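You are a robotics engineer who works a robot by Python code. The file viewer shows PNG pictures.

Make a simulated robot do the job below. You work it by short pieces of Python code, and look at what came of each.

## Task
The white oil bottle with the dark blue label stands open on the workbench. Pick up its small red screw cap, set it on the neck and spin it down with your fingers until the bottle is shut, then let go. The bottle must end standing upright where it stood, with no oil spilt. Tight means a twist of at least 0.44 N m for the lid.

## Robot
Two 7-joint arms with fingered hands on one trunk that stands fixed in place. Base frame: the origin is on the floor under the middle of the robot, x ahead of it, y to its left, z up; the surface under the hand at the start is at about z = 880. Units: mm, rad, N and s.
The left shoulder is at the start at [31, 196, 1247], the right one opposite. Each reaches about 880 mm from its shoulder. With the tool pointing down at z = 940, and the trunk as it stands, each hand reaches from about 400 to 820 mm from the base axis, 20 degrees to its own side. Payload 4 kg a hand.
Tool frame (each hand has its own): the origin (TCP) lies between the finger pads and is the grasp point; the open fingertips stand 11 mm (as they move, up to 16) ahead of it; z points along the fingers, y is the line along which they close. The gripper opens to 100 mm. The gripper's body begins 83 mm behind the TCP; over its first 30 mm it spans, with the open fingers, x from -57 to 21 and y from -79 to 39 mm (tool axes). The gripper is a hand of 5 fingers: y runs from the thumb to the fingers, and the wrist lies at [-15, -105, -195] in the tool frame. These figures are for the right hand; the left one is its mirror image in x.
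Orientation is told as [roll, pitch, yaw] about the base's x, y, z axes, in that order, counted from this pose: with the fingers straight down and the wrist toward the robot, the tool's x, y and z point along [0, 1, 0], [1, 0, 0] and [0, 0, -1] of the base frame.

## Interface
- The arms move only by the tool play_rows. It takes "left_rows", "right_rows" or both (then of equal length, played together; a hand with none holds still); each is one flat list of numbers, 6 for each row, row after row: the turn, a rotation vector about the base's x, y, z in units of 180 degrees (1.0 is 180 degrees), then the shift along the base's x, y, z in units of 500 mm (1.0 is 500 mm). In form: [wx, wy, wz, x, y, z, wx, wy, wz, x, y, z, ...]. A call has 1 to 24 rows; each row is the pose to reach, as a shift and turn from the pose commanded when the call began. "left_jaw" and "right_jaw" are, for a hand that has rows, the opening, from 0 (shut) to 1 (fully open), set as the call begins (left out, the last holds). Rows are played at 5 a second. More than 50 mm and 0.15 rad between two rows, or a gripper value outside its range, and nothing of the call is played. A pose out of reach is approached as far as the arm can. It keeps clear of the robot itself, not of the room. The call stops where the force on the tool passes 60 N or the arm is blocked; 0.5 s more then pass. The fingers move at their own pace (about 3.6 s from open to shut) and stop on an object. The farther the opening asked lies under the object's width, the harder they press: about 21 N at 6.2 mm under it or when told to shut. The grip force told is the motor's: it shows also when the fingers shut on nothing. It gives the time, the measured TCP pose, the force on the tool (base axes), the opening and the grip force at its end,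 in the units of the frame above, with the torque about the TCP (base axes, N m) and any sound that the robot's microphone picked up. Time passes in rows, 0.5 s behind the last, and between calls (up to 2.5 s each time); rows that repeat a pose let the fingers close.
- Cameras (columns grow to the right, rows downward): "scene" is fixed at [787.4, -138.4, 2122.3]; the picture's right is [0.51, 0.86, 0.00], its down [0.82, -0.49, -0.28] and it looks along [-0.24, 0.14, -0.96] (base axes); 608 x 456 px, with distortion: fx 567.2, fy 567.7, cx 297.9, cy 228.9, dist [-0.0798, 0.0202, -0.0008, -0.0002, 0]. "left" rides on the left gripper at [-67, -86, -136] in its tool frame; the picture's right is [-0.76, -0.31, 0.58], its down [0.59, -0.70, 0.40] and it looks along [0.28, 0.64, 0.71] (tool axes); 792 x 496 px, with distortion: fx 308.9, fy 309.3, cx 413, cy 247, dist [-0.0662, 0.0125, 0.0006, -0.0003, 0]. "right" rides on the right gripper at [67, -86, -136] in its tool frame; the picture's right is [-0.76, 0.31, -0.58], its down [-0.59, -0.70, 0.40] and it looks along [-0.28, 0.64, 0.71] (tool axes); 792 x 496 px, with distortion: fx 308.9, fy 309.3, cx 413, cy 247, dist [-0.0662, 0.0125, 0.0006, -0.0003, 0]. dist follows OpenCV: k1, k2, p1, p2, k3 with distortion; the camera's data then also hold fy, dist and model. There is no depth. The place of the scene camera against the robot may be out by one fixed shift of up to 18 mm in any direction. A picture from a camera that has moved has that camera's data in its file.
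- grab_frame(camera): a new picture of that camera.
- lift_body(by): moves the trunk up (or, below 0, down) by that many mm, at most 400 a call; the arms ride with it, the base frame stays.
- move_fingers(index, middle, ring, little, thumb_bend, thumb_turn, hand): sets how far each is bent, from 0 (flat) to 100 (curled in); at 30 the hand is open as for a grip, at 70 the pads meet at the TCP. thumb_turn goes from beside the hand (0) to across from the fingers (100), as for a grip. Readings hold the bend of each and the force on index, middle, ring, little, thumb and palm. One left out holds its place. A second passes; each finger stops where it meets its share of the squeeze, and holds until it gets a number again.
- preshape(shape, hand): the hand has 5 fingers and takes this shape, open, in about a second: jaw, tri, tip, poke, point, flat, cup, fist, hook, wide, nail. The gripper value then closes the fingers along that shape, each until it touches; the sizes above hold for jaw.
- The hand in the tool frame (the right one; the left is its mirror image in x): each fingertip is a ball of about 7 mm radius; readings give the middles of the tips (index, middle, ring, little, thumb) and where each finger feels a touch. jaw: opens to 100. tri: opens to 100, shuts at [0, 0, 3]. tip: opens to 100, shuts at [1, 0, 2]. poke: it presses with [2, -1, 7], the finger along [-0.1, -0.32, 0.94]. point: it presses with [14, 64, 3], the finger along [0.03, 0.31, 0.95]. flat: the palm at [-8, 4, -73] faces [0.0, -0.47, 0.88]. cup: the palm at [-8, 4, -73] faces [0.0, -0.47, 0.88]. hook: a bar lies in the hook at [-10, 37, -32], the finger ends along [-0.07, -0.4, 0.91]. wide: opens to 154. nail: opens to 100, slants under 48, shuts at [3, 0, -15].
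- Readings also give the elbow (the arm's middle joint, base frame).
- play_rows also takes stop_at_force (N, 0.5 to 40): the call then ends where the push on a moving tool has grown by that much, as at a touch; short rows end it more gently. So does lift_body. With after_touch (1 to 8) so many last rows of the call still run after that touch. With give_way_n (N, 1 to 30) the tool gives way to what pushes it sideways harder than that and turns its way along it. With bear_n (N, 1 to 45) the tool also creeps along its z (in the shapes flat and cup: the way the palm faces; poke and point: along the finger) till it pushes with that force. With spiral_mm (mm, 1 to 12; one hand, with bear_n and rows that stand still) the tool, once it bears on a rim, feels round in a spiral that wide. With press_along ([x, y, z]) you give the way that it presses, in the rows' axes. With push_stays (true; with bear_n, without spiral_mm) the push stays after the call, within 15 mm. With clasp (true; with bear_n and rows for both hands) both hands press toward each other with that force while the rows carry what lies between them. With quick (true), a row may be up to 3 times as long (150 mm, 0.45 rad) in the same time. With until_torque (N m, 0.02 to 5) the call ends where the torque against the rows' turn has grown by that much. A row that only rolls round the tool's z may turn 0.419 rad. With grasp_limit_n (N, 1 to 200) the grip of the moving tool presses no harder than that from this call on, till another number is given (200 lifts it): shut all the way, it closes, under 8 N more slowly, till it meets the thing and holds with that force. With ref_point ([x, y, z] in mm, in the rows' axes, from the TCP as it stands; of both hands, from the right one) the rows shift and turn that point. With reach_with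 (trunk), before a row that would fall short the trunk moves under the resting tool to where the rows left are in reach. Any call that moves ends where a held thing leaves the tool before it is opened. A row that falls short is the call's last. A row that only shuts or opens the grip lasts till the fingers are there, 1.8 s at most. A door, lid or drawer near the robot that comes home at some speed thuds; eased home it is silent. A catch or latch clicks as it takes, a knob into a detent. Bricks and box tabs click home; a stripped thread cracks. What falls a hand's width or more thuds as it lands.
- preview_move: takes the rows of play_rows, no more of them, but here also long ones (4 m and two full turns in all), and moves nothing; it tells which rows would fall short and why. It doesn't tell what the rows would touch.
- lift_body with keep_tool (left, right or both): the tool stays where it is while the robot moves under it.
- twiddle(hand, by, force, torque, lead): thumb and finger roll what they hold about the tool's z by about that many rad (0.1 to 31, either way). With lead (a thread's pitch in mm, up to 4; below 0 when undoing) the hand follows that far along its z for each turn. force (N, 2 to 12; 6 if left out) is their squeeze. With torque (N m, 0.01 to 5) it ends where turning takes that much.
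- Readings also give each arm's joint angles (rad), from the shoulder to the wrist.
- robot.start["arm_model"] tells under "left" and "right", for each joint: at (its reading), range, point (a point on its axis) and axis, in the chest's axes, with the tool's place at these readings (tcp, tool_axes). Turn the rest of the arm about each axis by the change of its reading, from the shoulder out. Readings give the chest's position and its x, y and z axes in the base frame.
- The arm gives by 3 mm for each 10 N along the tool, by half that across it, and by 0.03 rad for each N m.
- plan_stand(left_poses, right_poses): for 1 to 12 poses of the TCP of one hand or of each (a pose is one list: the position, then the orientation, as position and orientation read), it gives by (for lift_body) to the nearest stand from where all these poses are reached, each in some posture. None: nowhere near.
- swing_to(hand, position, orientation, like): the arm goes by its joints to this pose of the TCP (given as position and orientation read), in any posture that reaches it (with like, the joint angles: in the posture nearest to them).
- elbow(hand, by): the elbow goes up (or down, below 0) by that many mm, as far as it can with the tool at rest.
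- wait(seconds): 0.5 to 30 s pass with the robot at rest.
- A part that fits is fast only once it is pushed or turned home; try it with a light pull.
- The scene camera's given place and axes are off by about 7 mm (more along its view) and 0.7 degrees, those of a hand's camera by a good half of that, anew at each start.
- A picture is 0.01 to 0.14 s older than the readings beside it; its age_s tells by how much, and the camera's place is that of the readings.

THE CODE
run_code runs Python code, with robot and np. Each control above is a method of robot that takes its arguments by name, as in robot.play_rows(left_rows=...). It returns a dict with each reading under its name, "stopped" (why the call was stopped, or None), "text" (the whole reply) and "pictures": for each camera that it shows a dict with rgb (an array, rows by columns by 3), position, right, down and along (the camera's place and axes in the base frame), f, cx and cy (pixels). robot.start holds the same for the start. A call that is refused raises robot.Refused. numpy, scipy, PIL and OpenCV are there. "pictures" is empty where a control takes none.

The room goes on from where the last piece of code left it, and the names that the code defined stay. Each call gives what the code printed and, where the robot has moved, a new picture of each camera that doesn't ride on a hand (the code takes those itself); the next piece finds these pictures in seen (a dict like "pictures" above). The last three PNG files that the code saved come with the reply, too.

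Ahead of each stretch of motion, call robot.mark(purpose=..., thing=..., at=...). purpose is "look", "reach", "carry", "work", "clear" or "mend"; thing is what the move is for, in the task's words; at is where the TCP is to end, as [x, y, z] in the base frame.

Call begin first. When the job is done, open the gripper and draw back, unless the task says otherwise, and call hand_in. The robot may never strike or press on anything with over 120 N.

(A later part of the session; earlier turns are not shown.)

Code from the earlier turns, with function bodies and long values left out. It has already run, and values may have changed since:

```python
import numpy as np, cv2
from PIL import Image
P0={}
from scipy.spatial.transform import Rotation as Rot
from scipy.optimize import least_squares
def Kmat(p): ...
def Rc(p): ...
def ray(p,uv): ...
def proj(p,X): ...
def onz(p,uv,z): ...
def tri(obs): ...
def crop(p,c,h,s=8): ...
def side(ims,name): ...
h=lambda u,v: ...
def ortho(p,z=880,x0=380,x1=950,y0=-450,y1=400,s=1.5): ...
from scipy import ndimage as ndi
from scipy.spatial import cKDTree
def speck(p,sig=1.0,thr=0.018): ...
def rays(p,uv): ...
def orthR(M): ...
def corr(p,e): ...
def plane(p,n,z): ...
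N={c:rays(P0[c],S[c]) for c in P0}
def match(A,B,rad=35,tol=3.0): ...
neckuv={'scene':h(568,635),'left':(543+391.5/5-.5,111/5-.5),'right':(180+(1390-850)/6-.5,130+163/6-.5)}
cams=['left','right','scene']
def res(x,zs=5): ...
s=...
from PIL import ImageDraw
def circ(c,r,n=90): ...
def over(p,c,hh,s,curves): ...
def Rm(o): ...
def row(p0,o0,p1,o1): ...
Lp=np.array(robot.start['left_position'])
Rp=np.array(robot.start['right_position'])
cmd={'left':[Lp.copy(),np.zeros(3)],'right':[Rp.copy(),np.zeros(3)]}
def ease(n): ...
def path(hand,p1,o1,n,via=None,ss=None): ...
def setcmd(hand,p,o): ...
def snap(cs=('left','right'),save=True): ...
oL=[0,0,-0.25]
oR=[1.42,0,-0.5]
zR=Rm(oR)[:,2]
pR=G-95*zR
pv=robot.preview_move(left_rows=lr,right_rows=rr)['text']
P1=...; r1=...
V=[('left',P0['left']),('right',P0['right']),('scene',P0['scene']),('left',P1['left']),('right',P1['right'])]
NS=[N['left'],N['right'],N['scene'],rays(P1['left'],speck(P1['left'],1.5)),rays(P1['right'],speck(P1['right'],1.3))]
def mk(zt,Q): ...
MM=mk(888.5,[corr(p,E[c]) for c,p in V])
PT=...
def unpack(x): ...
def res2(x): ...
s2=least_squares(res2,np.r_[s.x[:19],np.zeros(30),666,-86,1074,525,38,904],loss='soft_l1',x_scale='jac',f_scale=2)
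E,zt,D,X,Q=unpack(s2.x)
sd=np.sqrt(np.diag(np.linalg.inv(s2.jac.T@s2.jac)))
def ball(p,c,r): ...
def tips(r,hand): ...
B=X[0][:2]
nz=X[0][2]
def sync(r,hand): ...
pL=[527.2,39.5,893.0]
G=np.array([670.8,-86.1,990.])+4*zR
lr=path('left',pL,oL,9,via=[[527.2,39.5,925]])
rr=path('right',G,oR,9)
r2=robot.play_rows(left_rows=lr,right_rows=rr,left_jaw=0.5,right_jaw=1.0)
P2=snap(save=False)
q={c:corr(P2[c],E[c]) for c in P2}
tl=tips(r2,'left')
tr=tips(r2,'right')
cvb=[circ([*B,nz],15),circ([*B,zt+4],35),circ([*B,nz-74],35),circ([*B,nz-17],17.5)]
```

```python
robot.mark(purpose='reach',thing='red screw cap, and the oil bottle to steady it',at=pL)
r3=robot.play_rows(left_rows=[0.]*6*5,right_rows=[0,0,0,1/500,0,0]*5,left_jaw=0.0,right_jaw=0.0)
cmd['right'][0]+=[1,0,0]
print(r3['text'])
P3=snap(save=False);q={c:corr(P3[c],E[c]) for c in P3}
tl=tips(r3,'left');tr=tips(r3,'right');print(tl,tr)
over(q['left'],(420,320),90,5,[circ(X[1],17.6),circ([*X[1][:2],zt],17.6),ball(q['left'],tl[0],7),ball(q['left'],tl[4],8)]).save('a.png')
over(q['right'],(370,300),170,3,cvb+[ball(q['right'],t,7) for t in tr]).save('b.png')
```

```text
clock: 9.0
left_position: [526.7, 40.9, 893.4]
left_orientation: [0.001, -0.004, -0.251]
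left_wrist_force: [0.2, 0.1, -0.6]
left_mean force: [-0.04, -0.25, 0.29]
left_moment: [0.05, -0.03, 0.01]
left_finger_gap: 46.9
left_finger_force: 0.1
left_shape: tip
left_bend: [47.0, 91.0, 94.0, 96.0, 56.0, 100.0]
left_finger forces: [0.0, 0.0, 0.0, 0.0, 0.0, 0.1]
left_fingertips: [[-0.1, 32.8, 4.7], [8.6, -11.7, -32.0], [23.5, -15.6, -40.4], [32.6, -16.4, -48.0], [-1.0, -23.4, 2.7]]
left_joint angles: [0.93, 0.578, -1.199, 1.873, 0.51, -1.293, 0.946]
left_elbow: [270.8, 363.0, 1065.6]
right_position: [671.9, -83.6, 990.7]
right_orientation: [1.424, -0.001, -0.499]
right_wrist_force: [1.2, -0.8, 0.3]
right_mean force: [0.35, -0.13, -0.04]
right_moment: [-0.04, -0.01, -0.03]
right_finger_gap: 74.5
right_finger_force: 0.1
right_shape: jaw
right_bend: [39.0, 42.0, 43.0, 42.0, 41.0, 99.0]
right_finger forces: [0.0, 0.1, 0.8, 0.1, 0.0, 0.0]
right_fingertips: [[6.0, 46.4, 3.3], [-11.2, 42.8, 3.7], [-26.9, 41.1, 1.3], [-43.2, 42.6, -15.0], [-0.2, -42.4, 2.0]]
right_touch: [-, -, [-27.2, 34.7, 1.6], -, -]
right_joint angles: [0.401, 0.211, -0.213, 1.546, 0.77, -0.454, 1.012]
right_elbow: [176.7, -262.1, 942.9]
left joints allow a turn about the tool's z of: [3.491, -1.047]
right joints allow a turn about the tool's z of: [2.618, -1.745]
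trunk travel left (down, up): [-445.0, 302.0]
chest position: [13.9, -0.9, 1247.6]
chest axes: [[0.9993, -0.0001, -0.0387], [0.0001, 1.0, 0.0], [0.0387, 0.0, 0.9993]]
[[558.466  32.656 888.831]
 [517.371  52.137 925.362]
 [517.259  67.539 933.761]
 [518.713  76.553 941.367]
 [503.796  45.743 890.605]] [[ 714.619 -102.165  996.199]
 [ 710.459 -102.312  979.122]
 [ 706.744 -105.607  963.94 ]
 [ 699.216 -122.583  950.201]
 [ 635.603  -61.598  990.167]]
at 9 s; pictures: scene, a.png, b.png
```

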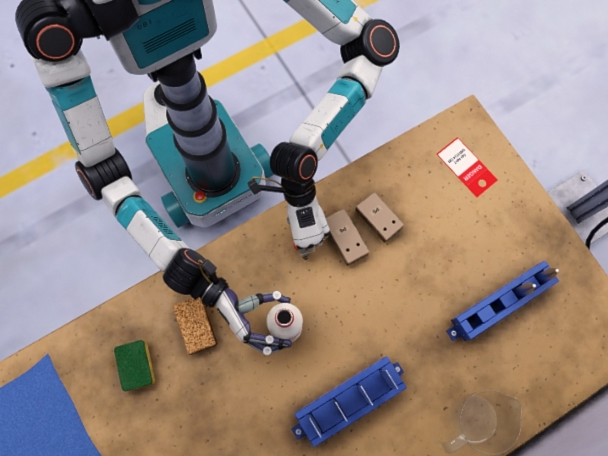

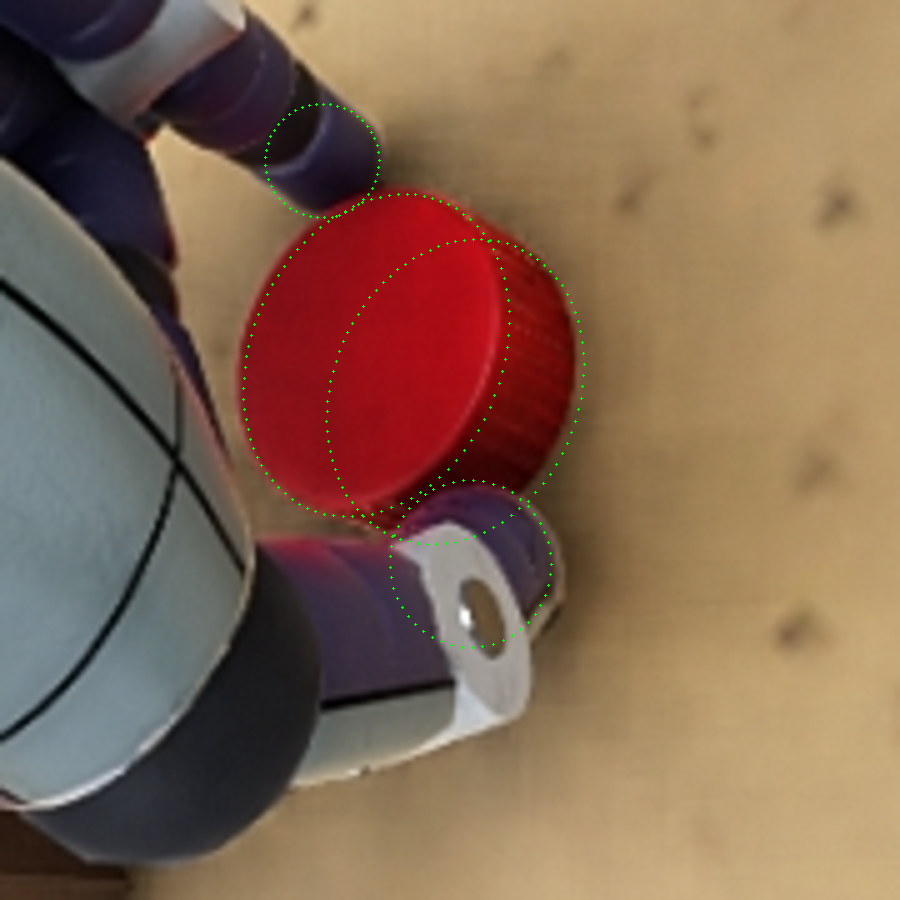

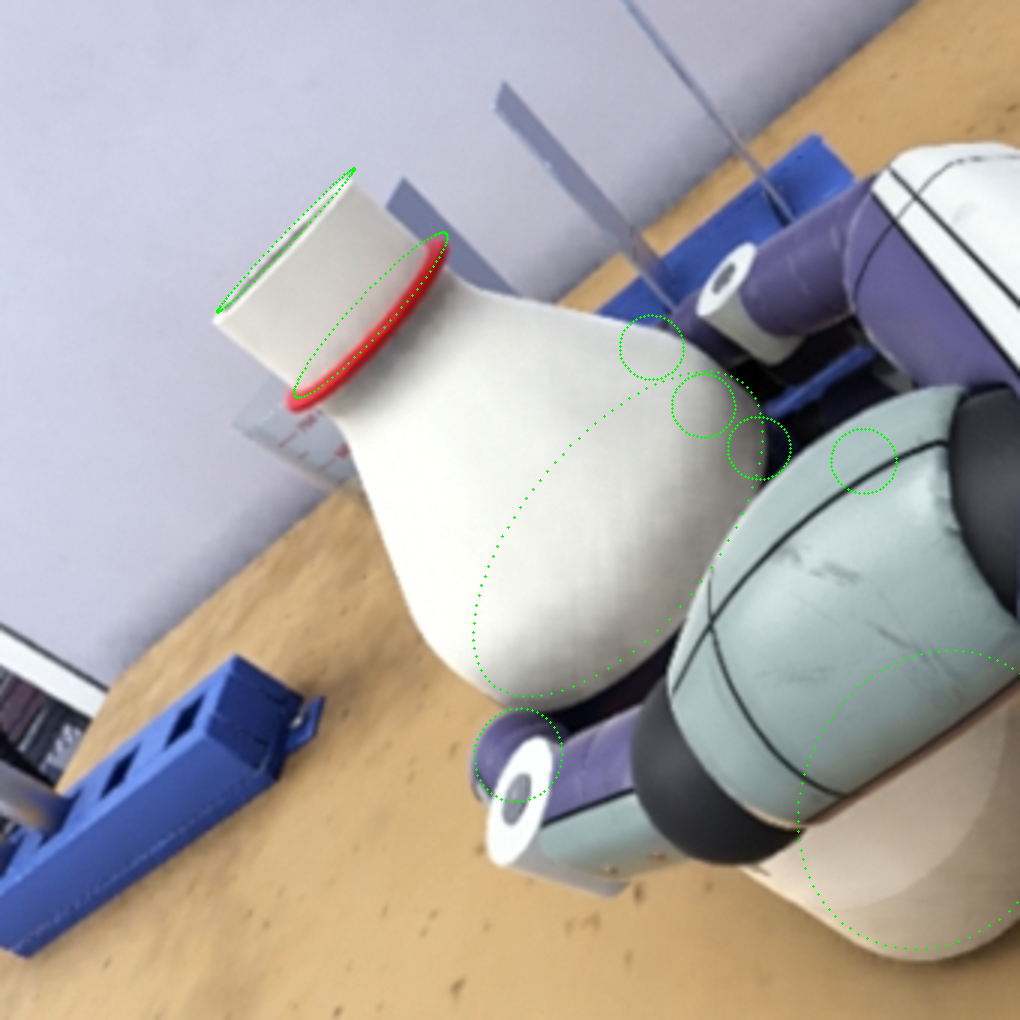

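```python
r4=robot.wait(seconds=0.5)
print(r4['text'])
P4=snap(save=False);q={c:corr(P4[c],E[c]) for c in P4}
tl=tips(r4,'left');tr=tips(r4,'right');print(tl,tr)
over(q['left'],(420,320),90,5,[circ(X[1],17.6),circ([*X[1][:2],zt],17.6),ball(q['left'],tl[0],7),ball(q['left'],tl[4],8)]).save('a.png')
over(q['right'],(370,300),170,3,cvb+[ball(q['right'],t,7) for t in tr]).save('b.png')
```

```text
clock: 10.5
left_position: [526.7, 40.8, 893.4]
left_orientation: [0.001, -0.004, -0.251]
left_wrist_force: [-0.8, 0.1, -0.2]
left_mean force: [0.28, -0.29, 0.28]
left_moment: [0.02, -0.01, -0.01]
left_finger_gap: 37.7
left_finger_force: 14.8
left_shape: tip
left_bend: [46.0, 91.0, 94.0, 96.0, 66.0, 100.0]
left_finger forces: [0.7, 0.0, 0.1, 0.1, 0.8, 0.1]
left_fingertips: [[0.8, 36.0, 3.5], [8.6, -11.7, -32.0], [23.5, -15.6, -40.4], [32.8, -15.9, -49.2], [-0.1, -12.9, 2.8]]
left_touch: [[-0.1, 28.7, -3.7], -, -, -, [0.7, -5.5, 2.8]]
left_joint angles: [0.93, 0.578, -1.199, 1.873, 0.51, -1.293, 0.946]
left_elbow: [270.8, 363.0, 1065.6]
right_position: [672.1, -83.6, 990.9]
right_orientation: [1.424, -0.001, -0.499]
right_wrist_force: [0.4, -0.5, 0.9]
right_mean force: [0.66, -0.57, 0.09]
right_moment: [0.01, -0.03, -0.01]
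right_finger_gap: 62.3
right_finger_force: 21.0
right_shape: jaw
right_bend: [43.0, 45.0, 45.0, 48.0, 46.0, 99.0]
right_finger forces: [14.9, 4.5, 1.6, 0.0, 20.2, 0.1]
right_fingertips: [[6.8, 39.7, 4.3], [-11.2, 39.0, 3.1], [-28.3, 39.6, -0.3], [-43.7, 36.3, -13.0], [0.1, -39.3, 3.2]]
right_touch: [[7.4, 32.0, -12.3], [-11.3, 34.3, 1.6], [-26.9, 33.8, 0.9], -, [0.5, -34.3, 2.3]]
right_joint angles: [0.401, 0.211, -0.215, 1.546, 0.77, -0.454, 1.012]
right_elbow: [176.7, -262.1, 942.9]
trunk travel left (down, up): [-445.0, 302.0]
chest position: [13.9, -1.0, 1247.6]
chest axes: [[0.9992, -0.0001, -0.0387], [0.0001, 1.0, 0.0001], [0.0387, -0.0001, 0.9992]]
[[561.785  32.633 890.045]
 [517.371  52.037 925.362]
 [517.259  67.439 933.761]
 [519.242  76.523 942.569]
 [514.191  43.907 890.548]] [[ 709.465  -97.987  997.038]
 [ 707.038 -101.015  979.406]
 [ 704.773 -106.459  962.988]
 [ 694.797 -117.896  949.608]
 [ 639.114  -62.001  990.492]]
at 10 s; pictures: scene, a.png, b.png
```

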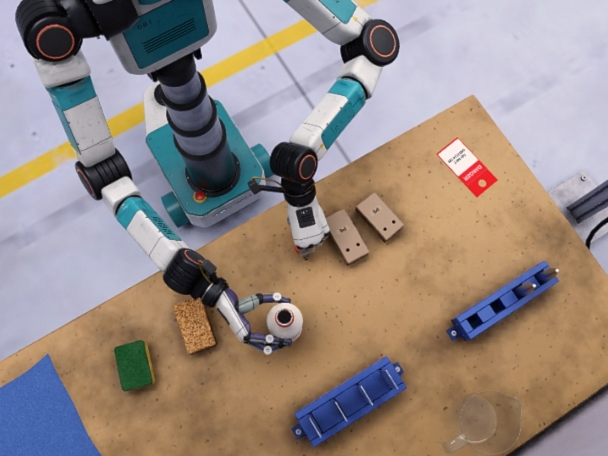

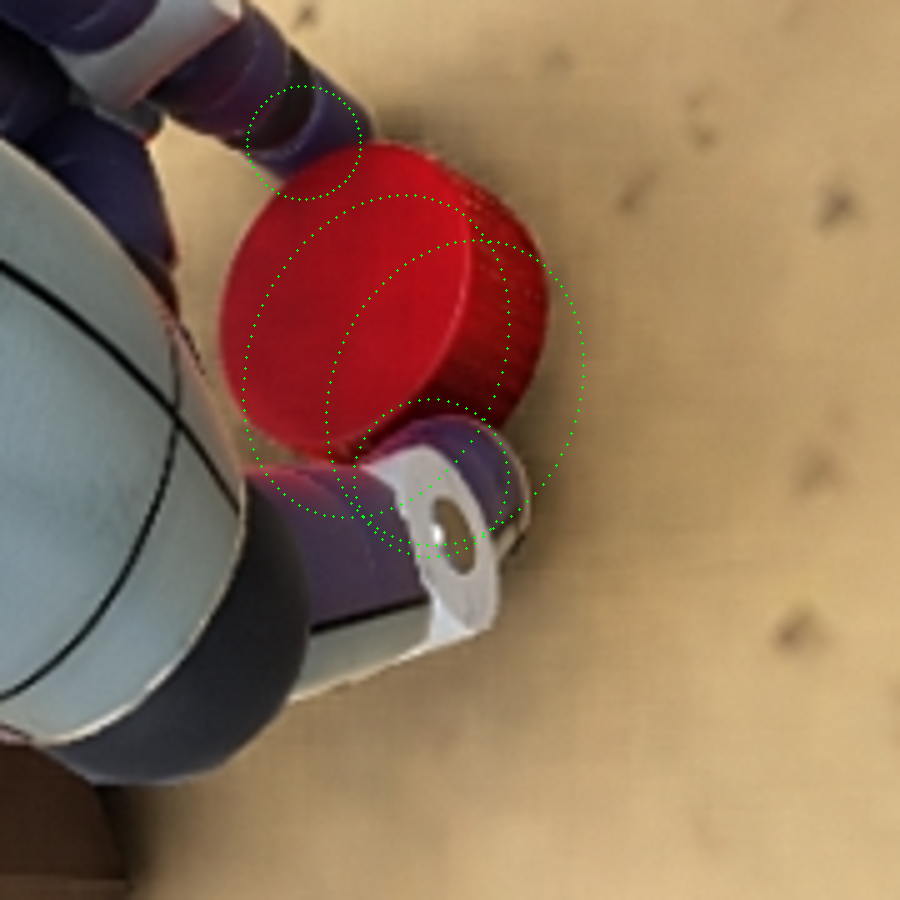

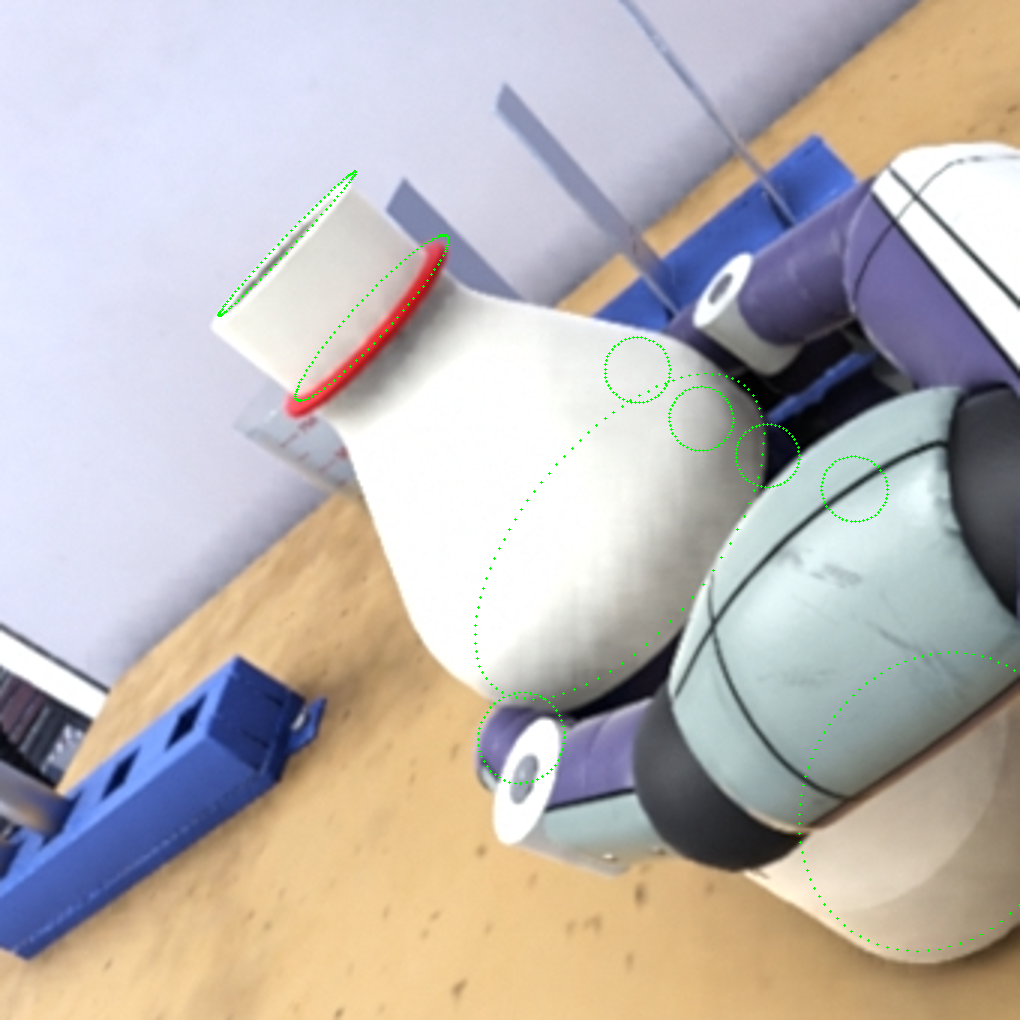

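```python
g=robot.grab_frame(camera='left');print({k:v for k,v in g.items() if k!='pictures'})
if 'left_finger forces' not in g:
    r5=robot.wait(seconds=0.5);print(r5['text'])
else: r5=g
P5=snap(('left',));q={c:corr(P5[c],E[c]) for c in P5}
tl=tips(r5,'left');print(tl)
over(q['left'],(420,320),90,5,[ball(q['left'],tl[0],7),ball(q['left'],tl[4],8)]).save('a.png')
```

```text
{'stopped': None, 'text': 'taken', 'taken': ''}
clock: 11.0
left_position: [526.7, 40.9, 893.3]
left_orientation: [0.001, -0.004, -0.251]
left_wrist_force: [0.3, -1.1, 0.6]
left_mean force: [-0.24, -0.57, 0.01]
left_moment: [-0.04, 0.01, 0.01]
left_finger_gap: 36.6
left_finger_force: 16.8
left_shape: tip
left_bend: [49.0, 96.0, 97.0, 100.0, 66.0, 100.0]
left_finger forces: [13.8, 0.1, 0.1, 0.0, 13.6, 0.0]
left_fingertips: [[-0.7, 31.4, 4.7], [8.0, -14.9, -39.5], [22.7, -18.4, -46.1], [30.7, -17.0, -56.3], [-0.2, -12.4, 2.4]]
left_touch: [[-0.5, 27.4, -0.4], -, -, -, [1.4, -7.1, 2.0]]
left_joint angles: [0.93, 0.578, -1.199, 1.873, 0.51, -1.293, 0.946]
left_elbow: [270.8, 363.0, 1065.6]
right_position: [672.1, -83.5, 990.9]
right_orientation: [1.424, -0.001, -0.499]
right_wrist_force: [1.2, 0.0, 0.4]
right_mean force: [1.24, -0.03, 0.08]
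right_moment: [0.04, -0.04, -0.02]
right_finger_gap: 62.3
right_finger_force: 21.4
right_shape: jaw
right_bend: [43.0, 45.0, 45.0, 48.0, 46.0, 99.0]
right_finger forces: [14.9, 4.4, 1.7, 0.1, 20.1, 0.1]
right_fingertips: [[6.8, 39.7, 4.3], [-11.2, 39.0, 3.1], [-28.3, 39.6, -0.3], [-43.7, 36.3, -13.0], [0.1, -39.3, 3.2]]
right_touch: [[6.3, 32.2, -11.9], [-10.7, 33.7, 2.6], [-27.5, 33.8, 1.0], -, [0.2, -33.7, 1.1]]
right_joint angles: [0.401, 0.211, -0.215, 1.546, 0.77, -0.454, 1.012]
right_elbow: [176.7, -262.1, 942.9]
trunk travel left (down, up): [-445.0, 302.0]
chest position: [13.9, -0.9, 1247.6]
chest axes: [[0.9992, -0.0001, -0.0387], [0.0001, 1.0, 0.0001], [0.0387, -0.0001, 0.9992]]
[[556.961  32.423 888.725]
 [514.091  52.351 932.748]
 [514.325  67.46  939.349]
 [517.626  74.862 949.562]
 [514.649  43.786 890.85 ]]
at 11 s; pictures: scene, left.png, a.png
```

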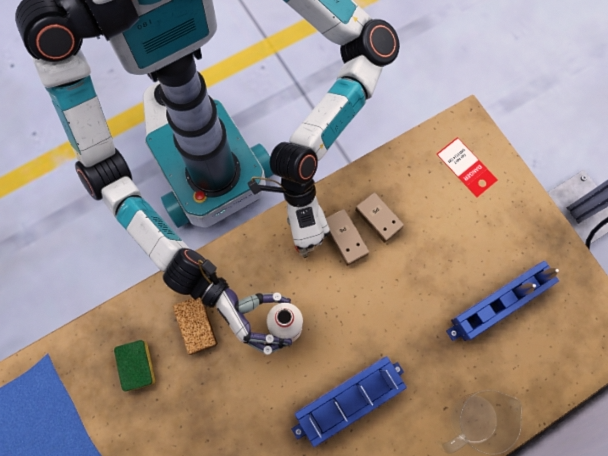

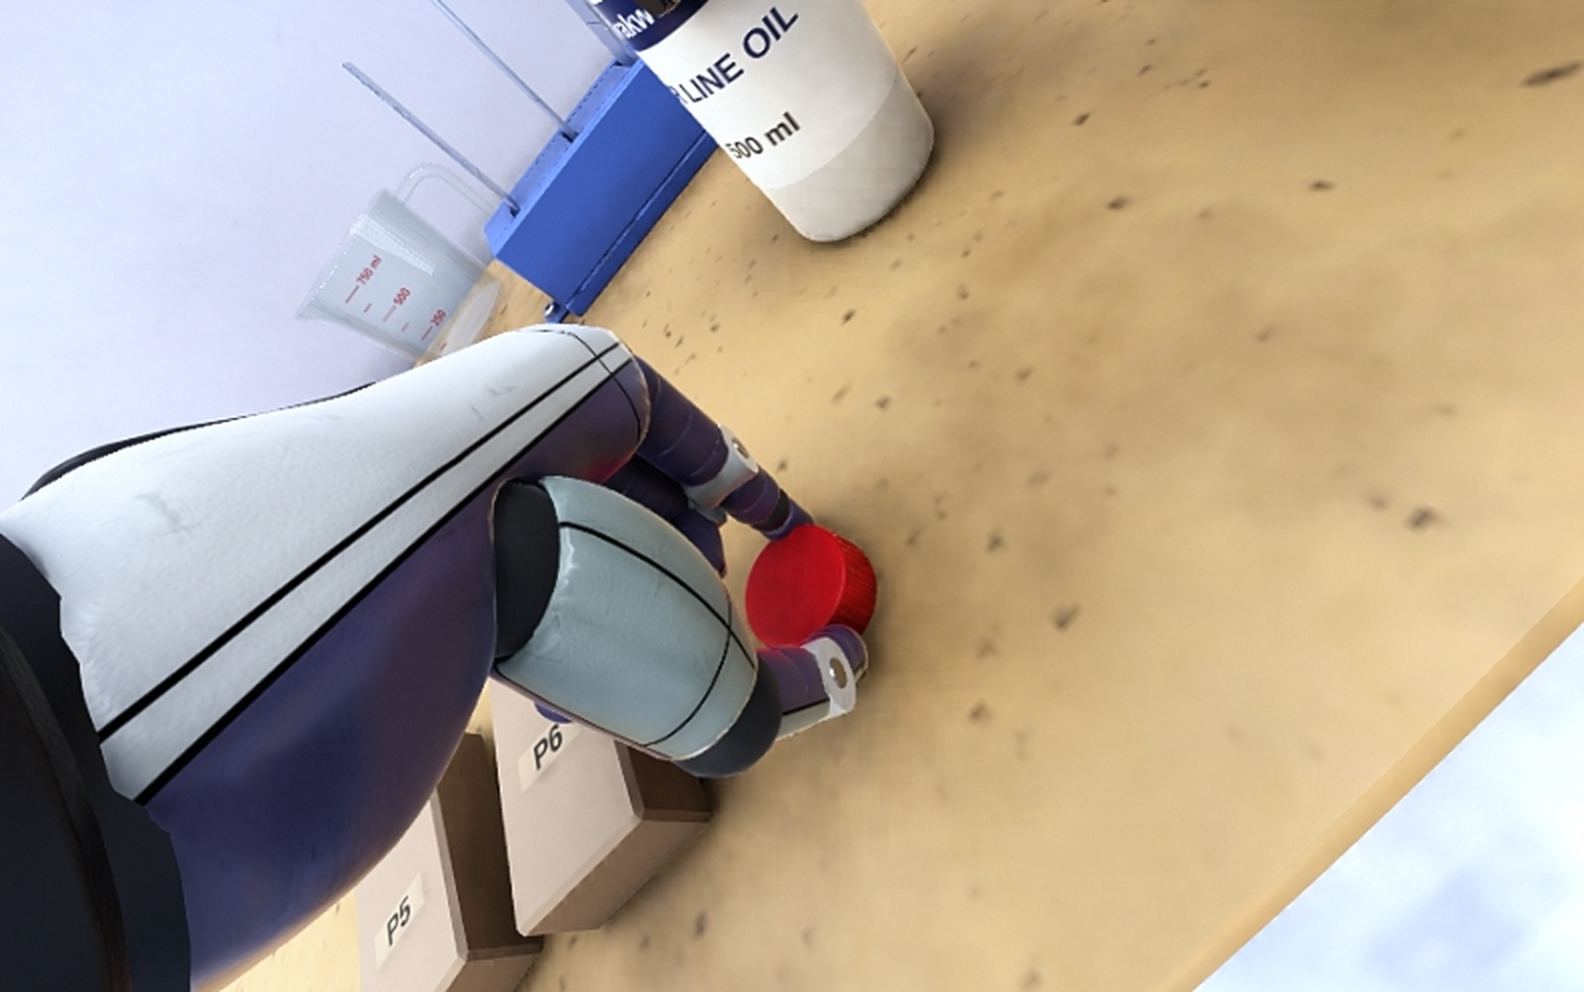

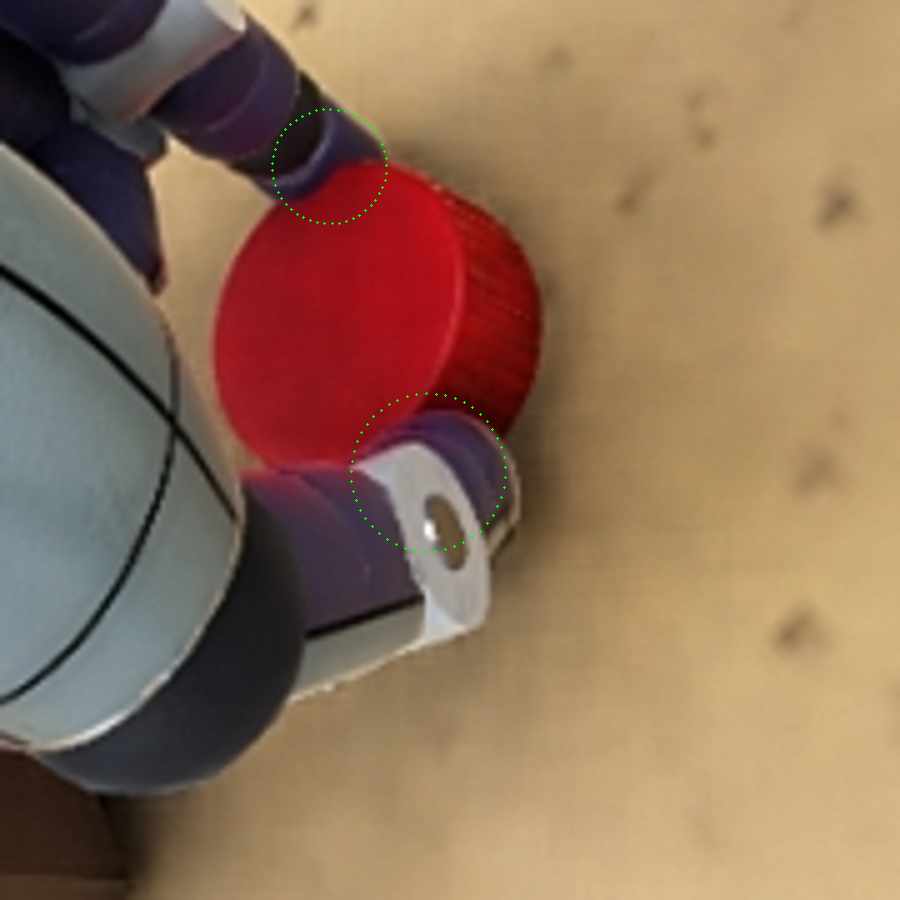

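```python
def redness(p):
    a=p['rgb'].astype(float);return (a[...,0]-np.maximum(a[...,1],a[...,2]))/(a[...,0]+8)
def contour(p,seed,thr=0.55,up=4):
    m=cv2.resize(redness(p).astype('f4'),None,fx=up,fy=up,interpolation=cv2.INTER_CUBIC)>thr
    lab,_=ndi.label(m);m=ndi.binary_fill_holes(lab==lab[int(seed[1]*up),int(seed[0]*up)])
    c=max(cv2.findContours(m.astype('u1'),cv2.RETR_EXTERNAL,cv2.CHAIN_APPROX_NONE)[0],key=len)[:,0]
    return ((c+.5)/up-.5)[::4]
def ring(c,ax,r,n=120):
    ax=np.array(ax,float)/np.linalg.norm(ax);a=np.cross([0,1,0],ax);a/=np.linalg.norm(a);b=np.cross(ax,a);t=np.linspace(0,2*np.pi,n,endpoint=False)
    return np.array(c)+r*(np.outer(np.cos(t),a)+np.outer(np.sin(t),b))
from scipy.spatial import ConvexHull
def hulld(uv,pts):
    eq=ConvexHull(uv).equations;return (pts@eq[:,:2].T+eq[:,2]).max(1)
def capr(x,r,hh):
    ax=np.array([x[3],x[4],1]);ax/=np.linalg.norm(ax)
    return [ring(x[:3],ax,r-0.7),ring(x[:3]-ax*0.7,ax,r),ring(x[:3]-ax*hh,ax,r)]
q2=corr(P2['left'],E['left']);c2=contour(P2['left'],(405,300))
f=least_squares(lambda x:hulld(proj(q2,np.vstack(capr(np.r_[x[:2],zt+x[3],0,0],x[2],x[3]))),c2),[527,39.5,17.5,15],loss='soft_l1',f_scale=.4)
print(f.x,np.std(f.fun));cr,ch=f.x[2:]
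f=least_squares(lambda x:hulld(proj(q2,np.vstack(capr(x,cr,ch))),c2),[527,39.5,896,0,0],loss='soft_l1',f_scale=.4);print(f.x,np.std(f.fun))
ims=[]
for PP in (P4,P5):
    q5=corr(PP['left'],E['left']);c5=contour(PP['left'],(400,295))
    keep=~((c5[:,1]>309)&(c5[:,0]>399)&(c5[:,0]<433))&(c5[:,1]<321)&~((c5[:,0]<381)&(c5[:,1]>308));c5=c5[keep]
    f=least_squares(lambda x:hulld(proj(q5,np.vstack(capr(x,cr,ch))),c5),[536,38,896,0,0],loss='soft_l1',f_scale=.4);print(f.x,np.std(f.fun),np.sqrt(np.diag(np.linalg.inv(f.jac.T@f.jac)))*.3)
    im=over(q5,(410,298),50,8,capr(f.x,cr,ch)[::2]);d=ImageDraw.Draw(im)
    for u,v in (c5-[360,248]+.5)*8:d.point([u,v],fill=(255,255,255))
    ims.append(im)
side(ims,'a.png')
capT=Rm(r5['left_orientation']).T@(f.x[:3]-r5['left_position']);print(capT)
```

```text
[528.977  39.821  17.796  15.034] 0.2596427023565562
[528.881  39.962 895.934  -0.011   0.017] 0.2333878570613704
[536.689  38.524 895.3    -0.026   0.01 ] 0.21950937399186662 [0.144 0.06  0.218 0.008 0.006]
[535.123  40.502 895.655  -0.011   0.   ] 0.5555364971817128 [0.238 0.067 0.348 0.01  0.007]
[ 1.709  8.267 -2.32 ]
at 11 s; pictures: a.png
```

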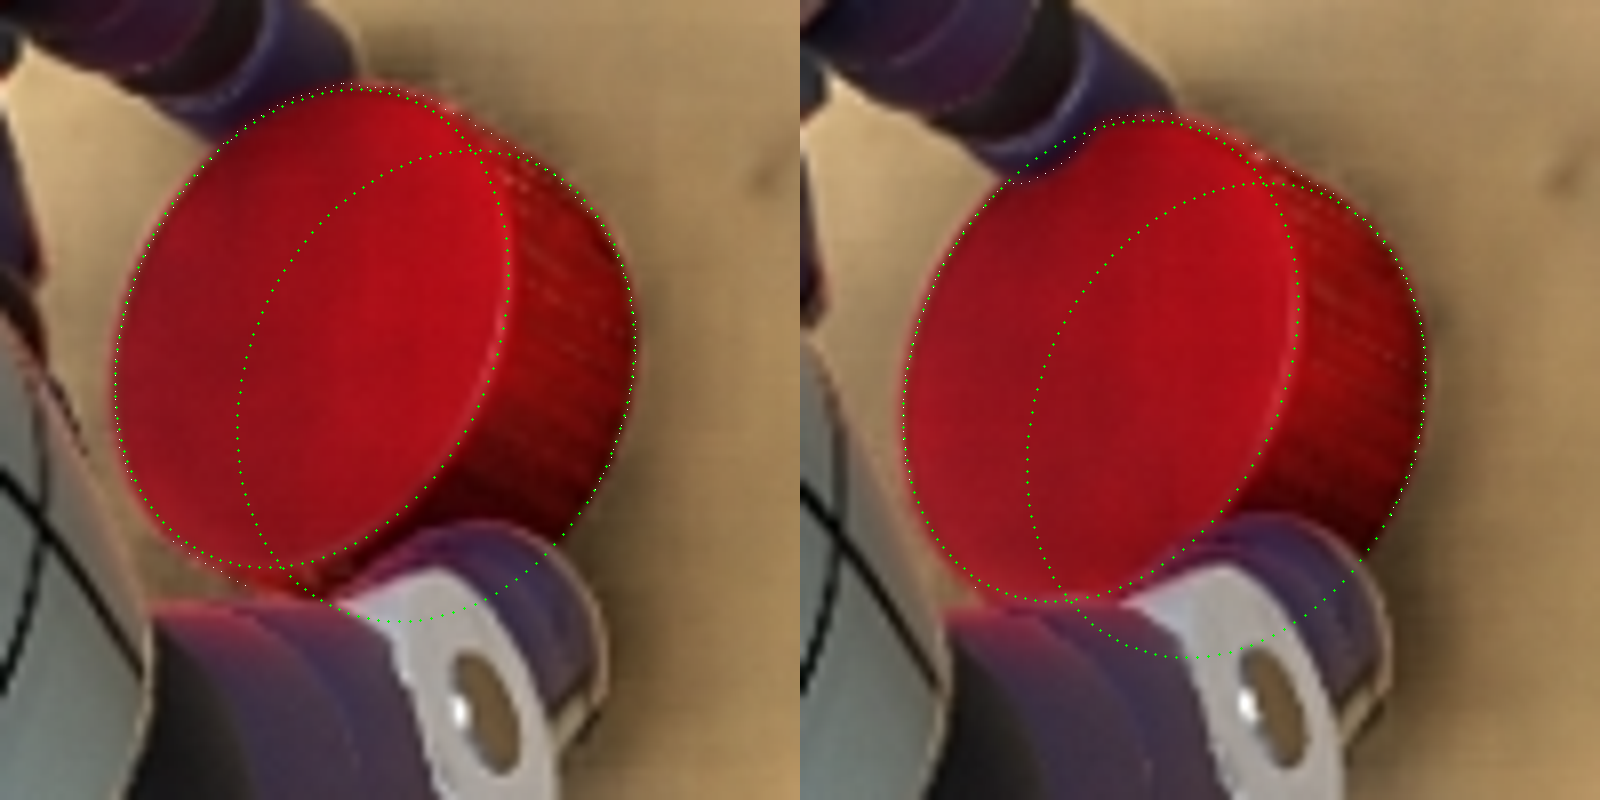

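```python
sync(r5,'left')
off=Rm(oL)@[1.5,8.7,0]
pH=np.array([670.0,-86.0,1093.])-off
lr=path('left',pH,oL,20,via=[[527,41,1050],[585,-10,1160],[pH[0],pH[1],1135]])
pp=np.array(lr).reshape(-1,6)[:,3:]*500+cmd['left'][0];print(pp,np.linalg.norm(np.diff(pp,axis=0),axis=1).max())
pv=robot.preview_move(left_rows=lr)['text'];print(pv)
if 'every row is in reach' in pv:
    robot.mark(purpose='carry',thing='red screw cap',at=[pH[0],pH[1],1078])
    r6=robot.play_rows(left_rows=lr);setcmd('left',pH,oL);print(r6['text'],pH)
    P6=snap()
```

```text
[[ 526.727   40.887  897.829]
 [ 527.002   40.673  910.623]
 [ 528.014   39.818  930.268]
 [ 530.385   37.755  955.083]
 [ 534.704   33.929  983.172]
 [ 541.4     27.92  1012.505]
 [ 550.641   19.53  1041.058]
 [ 562.284    8.845 1066.978]
 [ 575.87    -3.75  1088.761]
 [ 590.669  -17.6   1105.394]
 [ 605.763  -31.855 1116.446]
 [ 620.177  -45.579 1122.079]
 [ 633.005  -57.887 1122.98 ]
 [ 643.554  -68.078 1120.221]
 [ 651.445  -75.747 1115.082]
 [ 656.673  -80.854 1108.862]
 [ 659.596  -83.722 1102.727]
 [ 660.849  -84.955 1097.614]
 [ 661.175  -85.277 1094.212]
 [ 661.199  -85.301 1093.   ]] 31.16159482712985
every row is in reach
left fingertips at the last pose, as now bent (base frame): [[691.0, -94.0, 1089.0], [648.0, -75.0, 1132.0], [649.0, -59.0, 1139.0], [652.0, -52.0, 1149.0], [648.0, -83.0, 1091.0]]
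clock: 15.5
left_position: [660.2, -85.1, 1092.0]
left_orientation: [0.0, -0.002, -0.251]
left_wrist_force: [0.5, -1.4, -0.4]
left_moment: [0.02, -0.01, -0.01]
left_finger_gap: 33.5
left_finger_force: 21.3
left_shape: tip
left_bend: [49.0, 100.0, 100.0, 100.0, 64.0, 100.0]
left_finger forces: [18.3, 0.1, 0.0, 0.1, 18.2, 0.0]
left_fingertips: [[-1.1, 31.4, 3.7], [8.1, -15.0, -48.3], [22.5, -19.0, -55.2], [32.2, -17.8, -62.7], [-1.4, -11.6, 1.7]]
left_touch: [[-1.3, 28.2, -0.3], -, -, -, [-0.1, -7.2, 1.8]]
left_joint angles: [1.408, 0.068, -1.087, 1.173, 0.761, -1.414, 0.698]
left_elbow: [374.2, 189.0, 1195.3]
right_position: [671.8, -83.3, 990.8]
right_orientation: [1.424, 0.001, -0.499]
right_wrist_force: [0.1, 0.5, 0.0]
right_moment: [0.0, -0.03, 0.02]
right_finger_gap: 60.7
right_finger_force: 20.1
right_shape: jaw
right_bend: [44.0, 44.0, 44.0, 48.0, 47.0, 100.0]
right_finger forces: [11.3, 5.3, 2.9, 0.3, 20.2, 0.0]
right_fingertips: [[6.8, 39.7, 4.3], [-11.2, 39.0, 3.1], [-28.3, 39.6, -0.3], [-43.7, 36.3, -13.0], [-0.5, -38.2, 3.7]]
right_touch: [[6.7, 35.6, -1.1], [-10.9, 35.0, 1.4], [-27.7, 34.7, 0.9], [-42.6, 31.4, -11.9], [-0.1, -32.2, 1.7]]
right_joint angles: [0.401, 0.211, -0.215, 1.545, 0.77, -0.452, 1.011]
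right_elbow: [177.5, -262.5, 943.3]
left joints allow a turn about the tool's z of: [1.222, -1.047]
trunk travel left (down, up): [-445.0, 302.0]
chest position: [11.7, 0.0, 1249.3]
chest axes: [[0.9993, -0.0001, -0.0383], [0.0001, 1.0, 0.0], [0.0383, 0.0, 0.9993]] [ 661.199  -85.301 1093.   ]
at 15 s; pictures: scene, left.png, right.png
```

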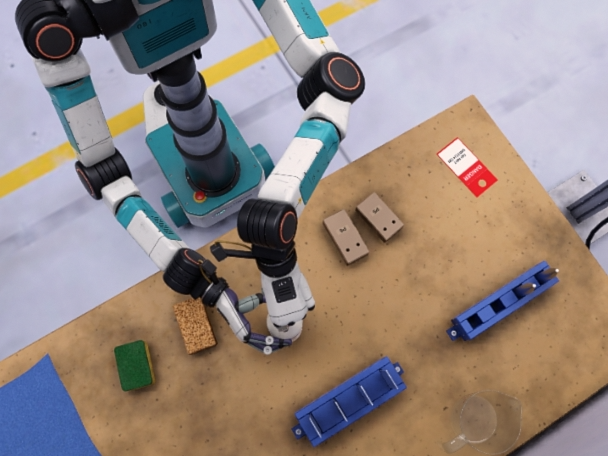

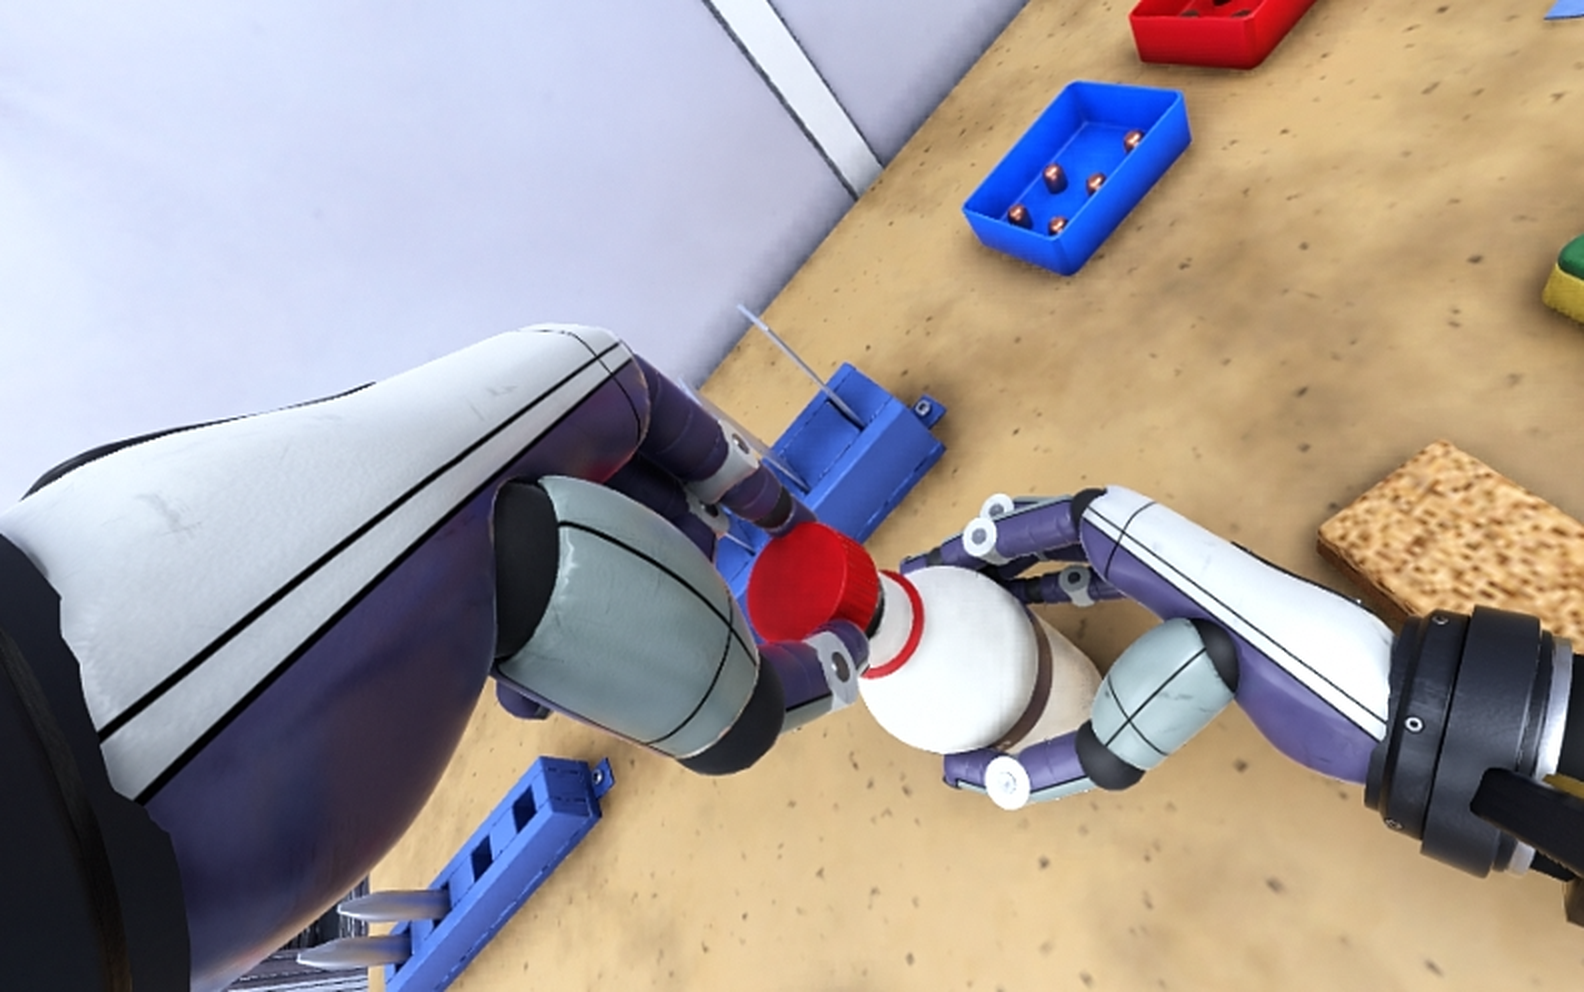

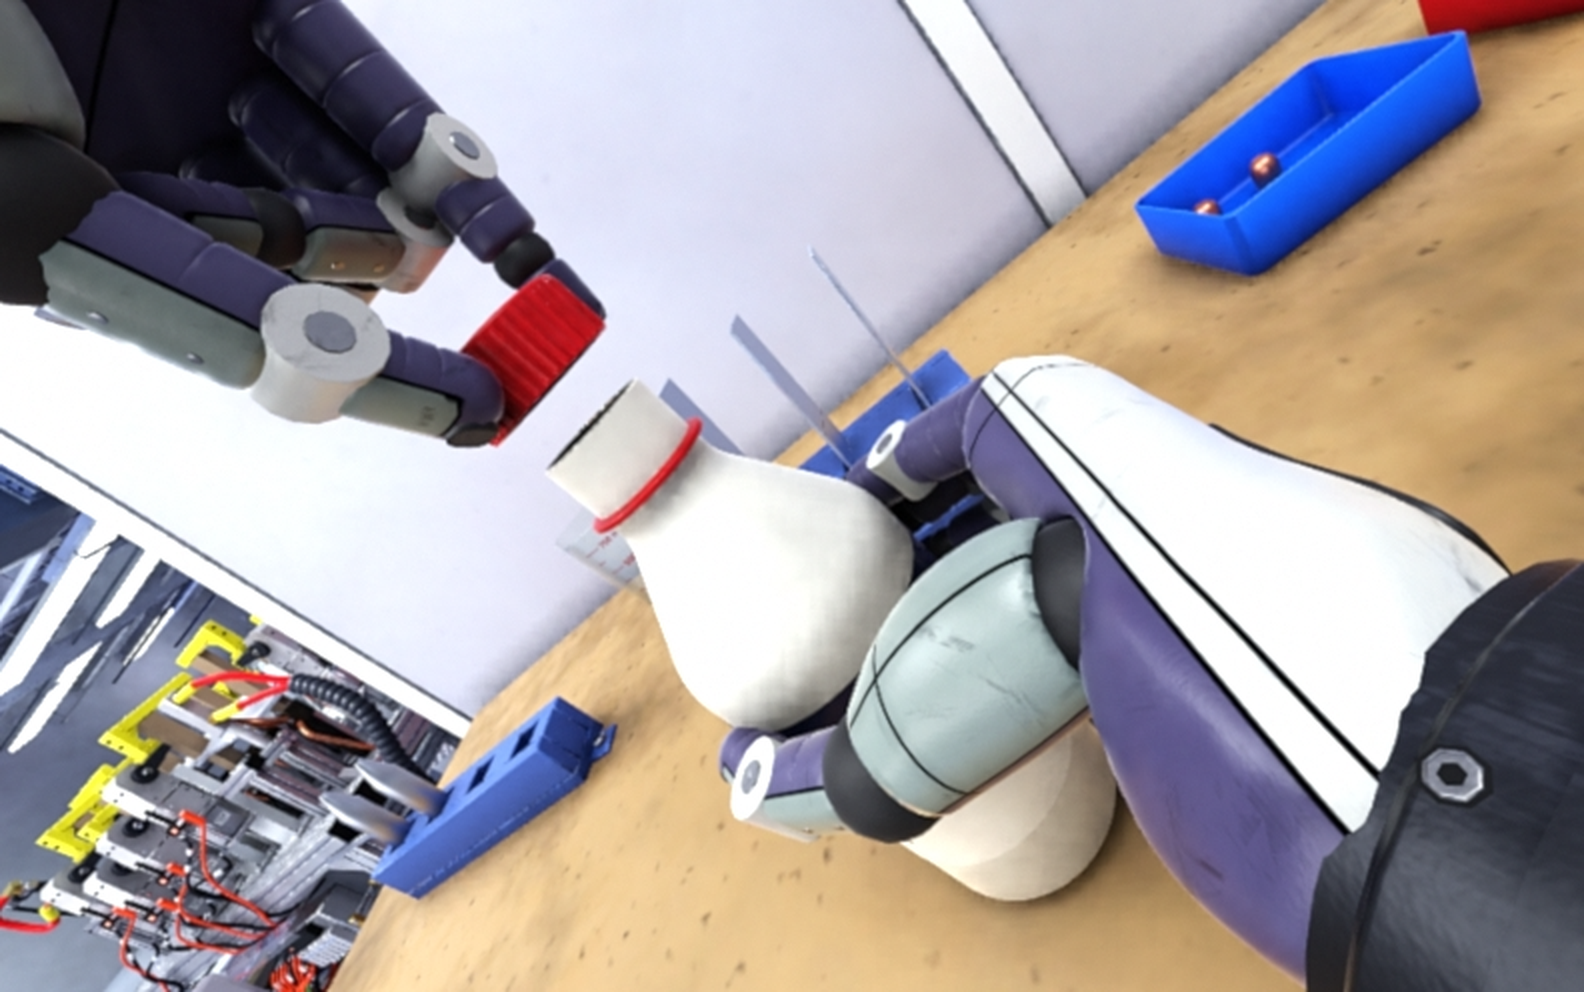

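```python
q={c:corr(P6[c],E[c]) for c in P6}
cl=contour(P6['left'],(400,295));keep=~((cl[:,1]>307)&(cl[:,0]>396)&(cl[:,0]<434))&(cl[:,1]<319)&~((cl[:,0]<381)&(cl[:,1]>308))&~((cl[:,0]>384)&(cl[:,0]<400)&(cl[:,1]<275));cl=cl[keep]
crr=contour(P6['right'],(270,170),0.5);keep=~((crr[:,0]<254)&(crr[:,1]>173)&(crr[:,0]+crr[:,1]*0.6<381));crr=crr[keep]
gl=contour(P6['left'],(458,308),0.5);gr=contour(P6['right'],(331,240),0.45)
def ringd(p,c,ax,r,pts):
    uv=proj(p,ring(c,ax,r,720));return cKDTree(uv).query(pts)[0]
fc=least_squares(lambda x:np.r_[hulld(proj(q['left'],np.vstack(capr(x,x[5],x[6]))),cl),hulld(proj(q['right'],np.vstack(capr(x,x[5],x[6]))+x[7:10]),crr),x[7:10]*.5],[669,-86,1095,0,0,17.7,15,0,0,0],loss='soft_l1',f_scale=.4)
print('cap',fc.x,np.std(fc.fun));dR=fc.x[7:10]
def rr_(x):
    out=[]
    for c,pts,dd in(('left',gl,0),('right',gr,dR)):
        k=q[c]['f']/((x[:3]-q[c]['position'])@q[c]['along'])
        out+=list(ringd(q[c],x[:3]+dd,[0,0,1],x[3],pts)-x[4]*k)
    return np.array(out)
fr=least_squares(rr_,[670,-86,1051,16.6,1.2],loss='soft_l1',f_scale=.4);print('ring',fr.x,np.std(fr.fun))
Bn=fr.x[:2];nz2=fr.x[2]+17.5
cv=capr(fc.x,*fc.x[5:7])[::2]+[ring(fr.x[:3],[0,0,1],fr.x[3]),circ([*Bn,nz2],15),circ([*Bn,nz2-74],35),circ([*Bn,nz2-183.5],35)]
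over(q['left'],(450,310),100,5,cv).save('a.png');over(q['right'],(295,205),80,6,[c+dR for c in cv]).save('b.png');over(q['right'],(400,300),170,3,[c+dR for c in cv]).save('c.png')
```

```text
cap [ 669.762  -86.421 1095.429   -0.013    0.032   17.756   15.083    0.186    0.024   -0.062] 0.3406391428974683
ring [ 670.924  -85.421 1051.      16.557    1.303] 0.4968389249544217
at 15 s; pictures: a.png, b.png, c.png
```

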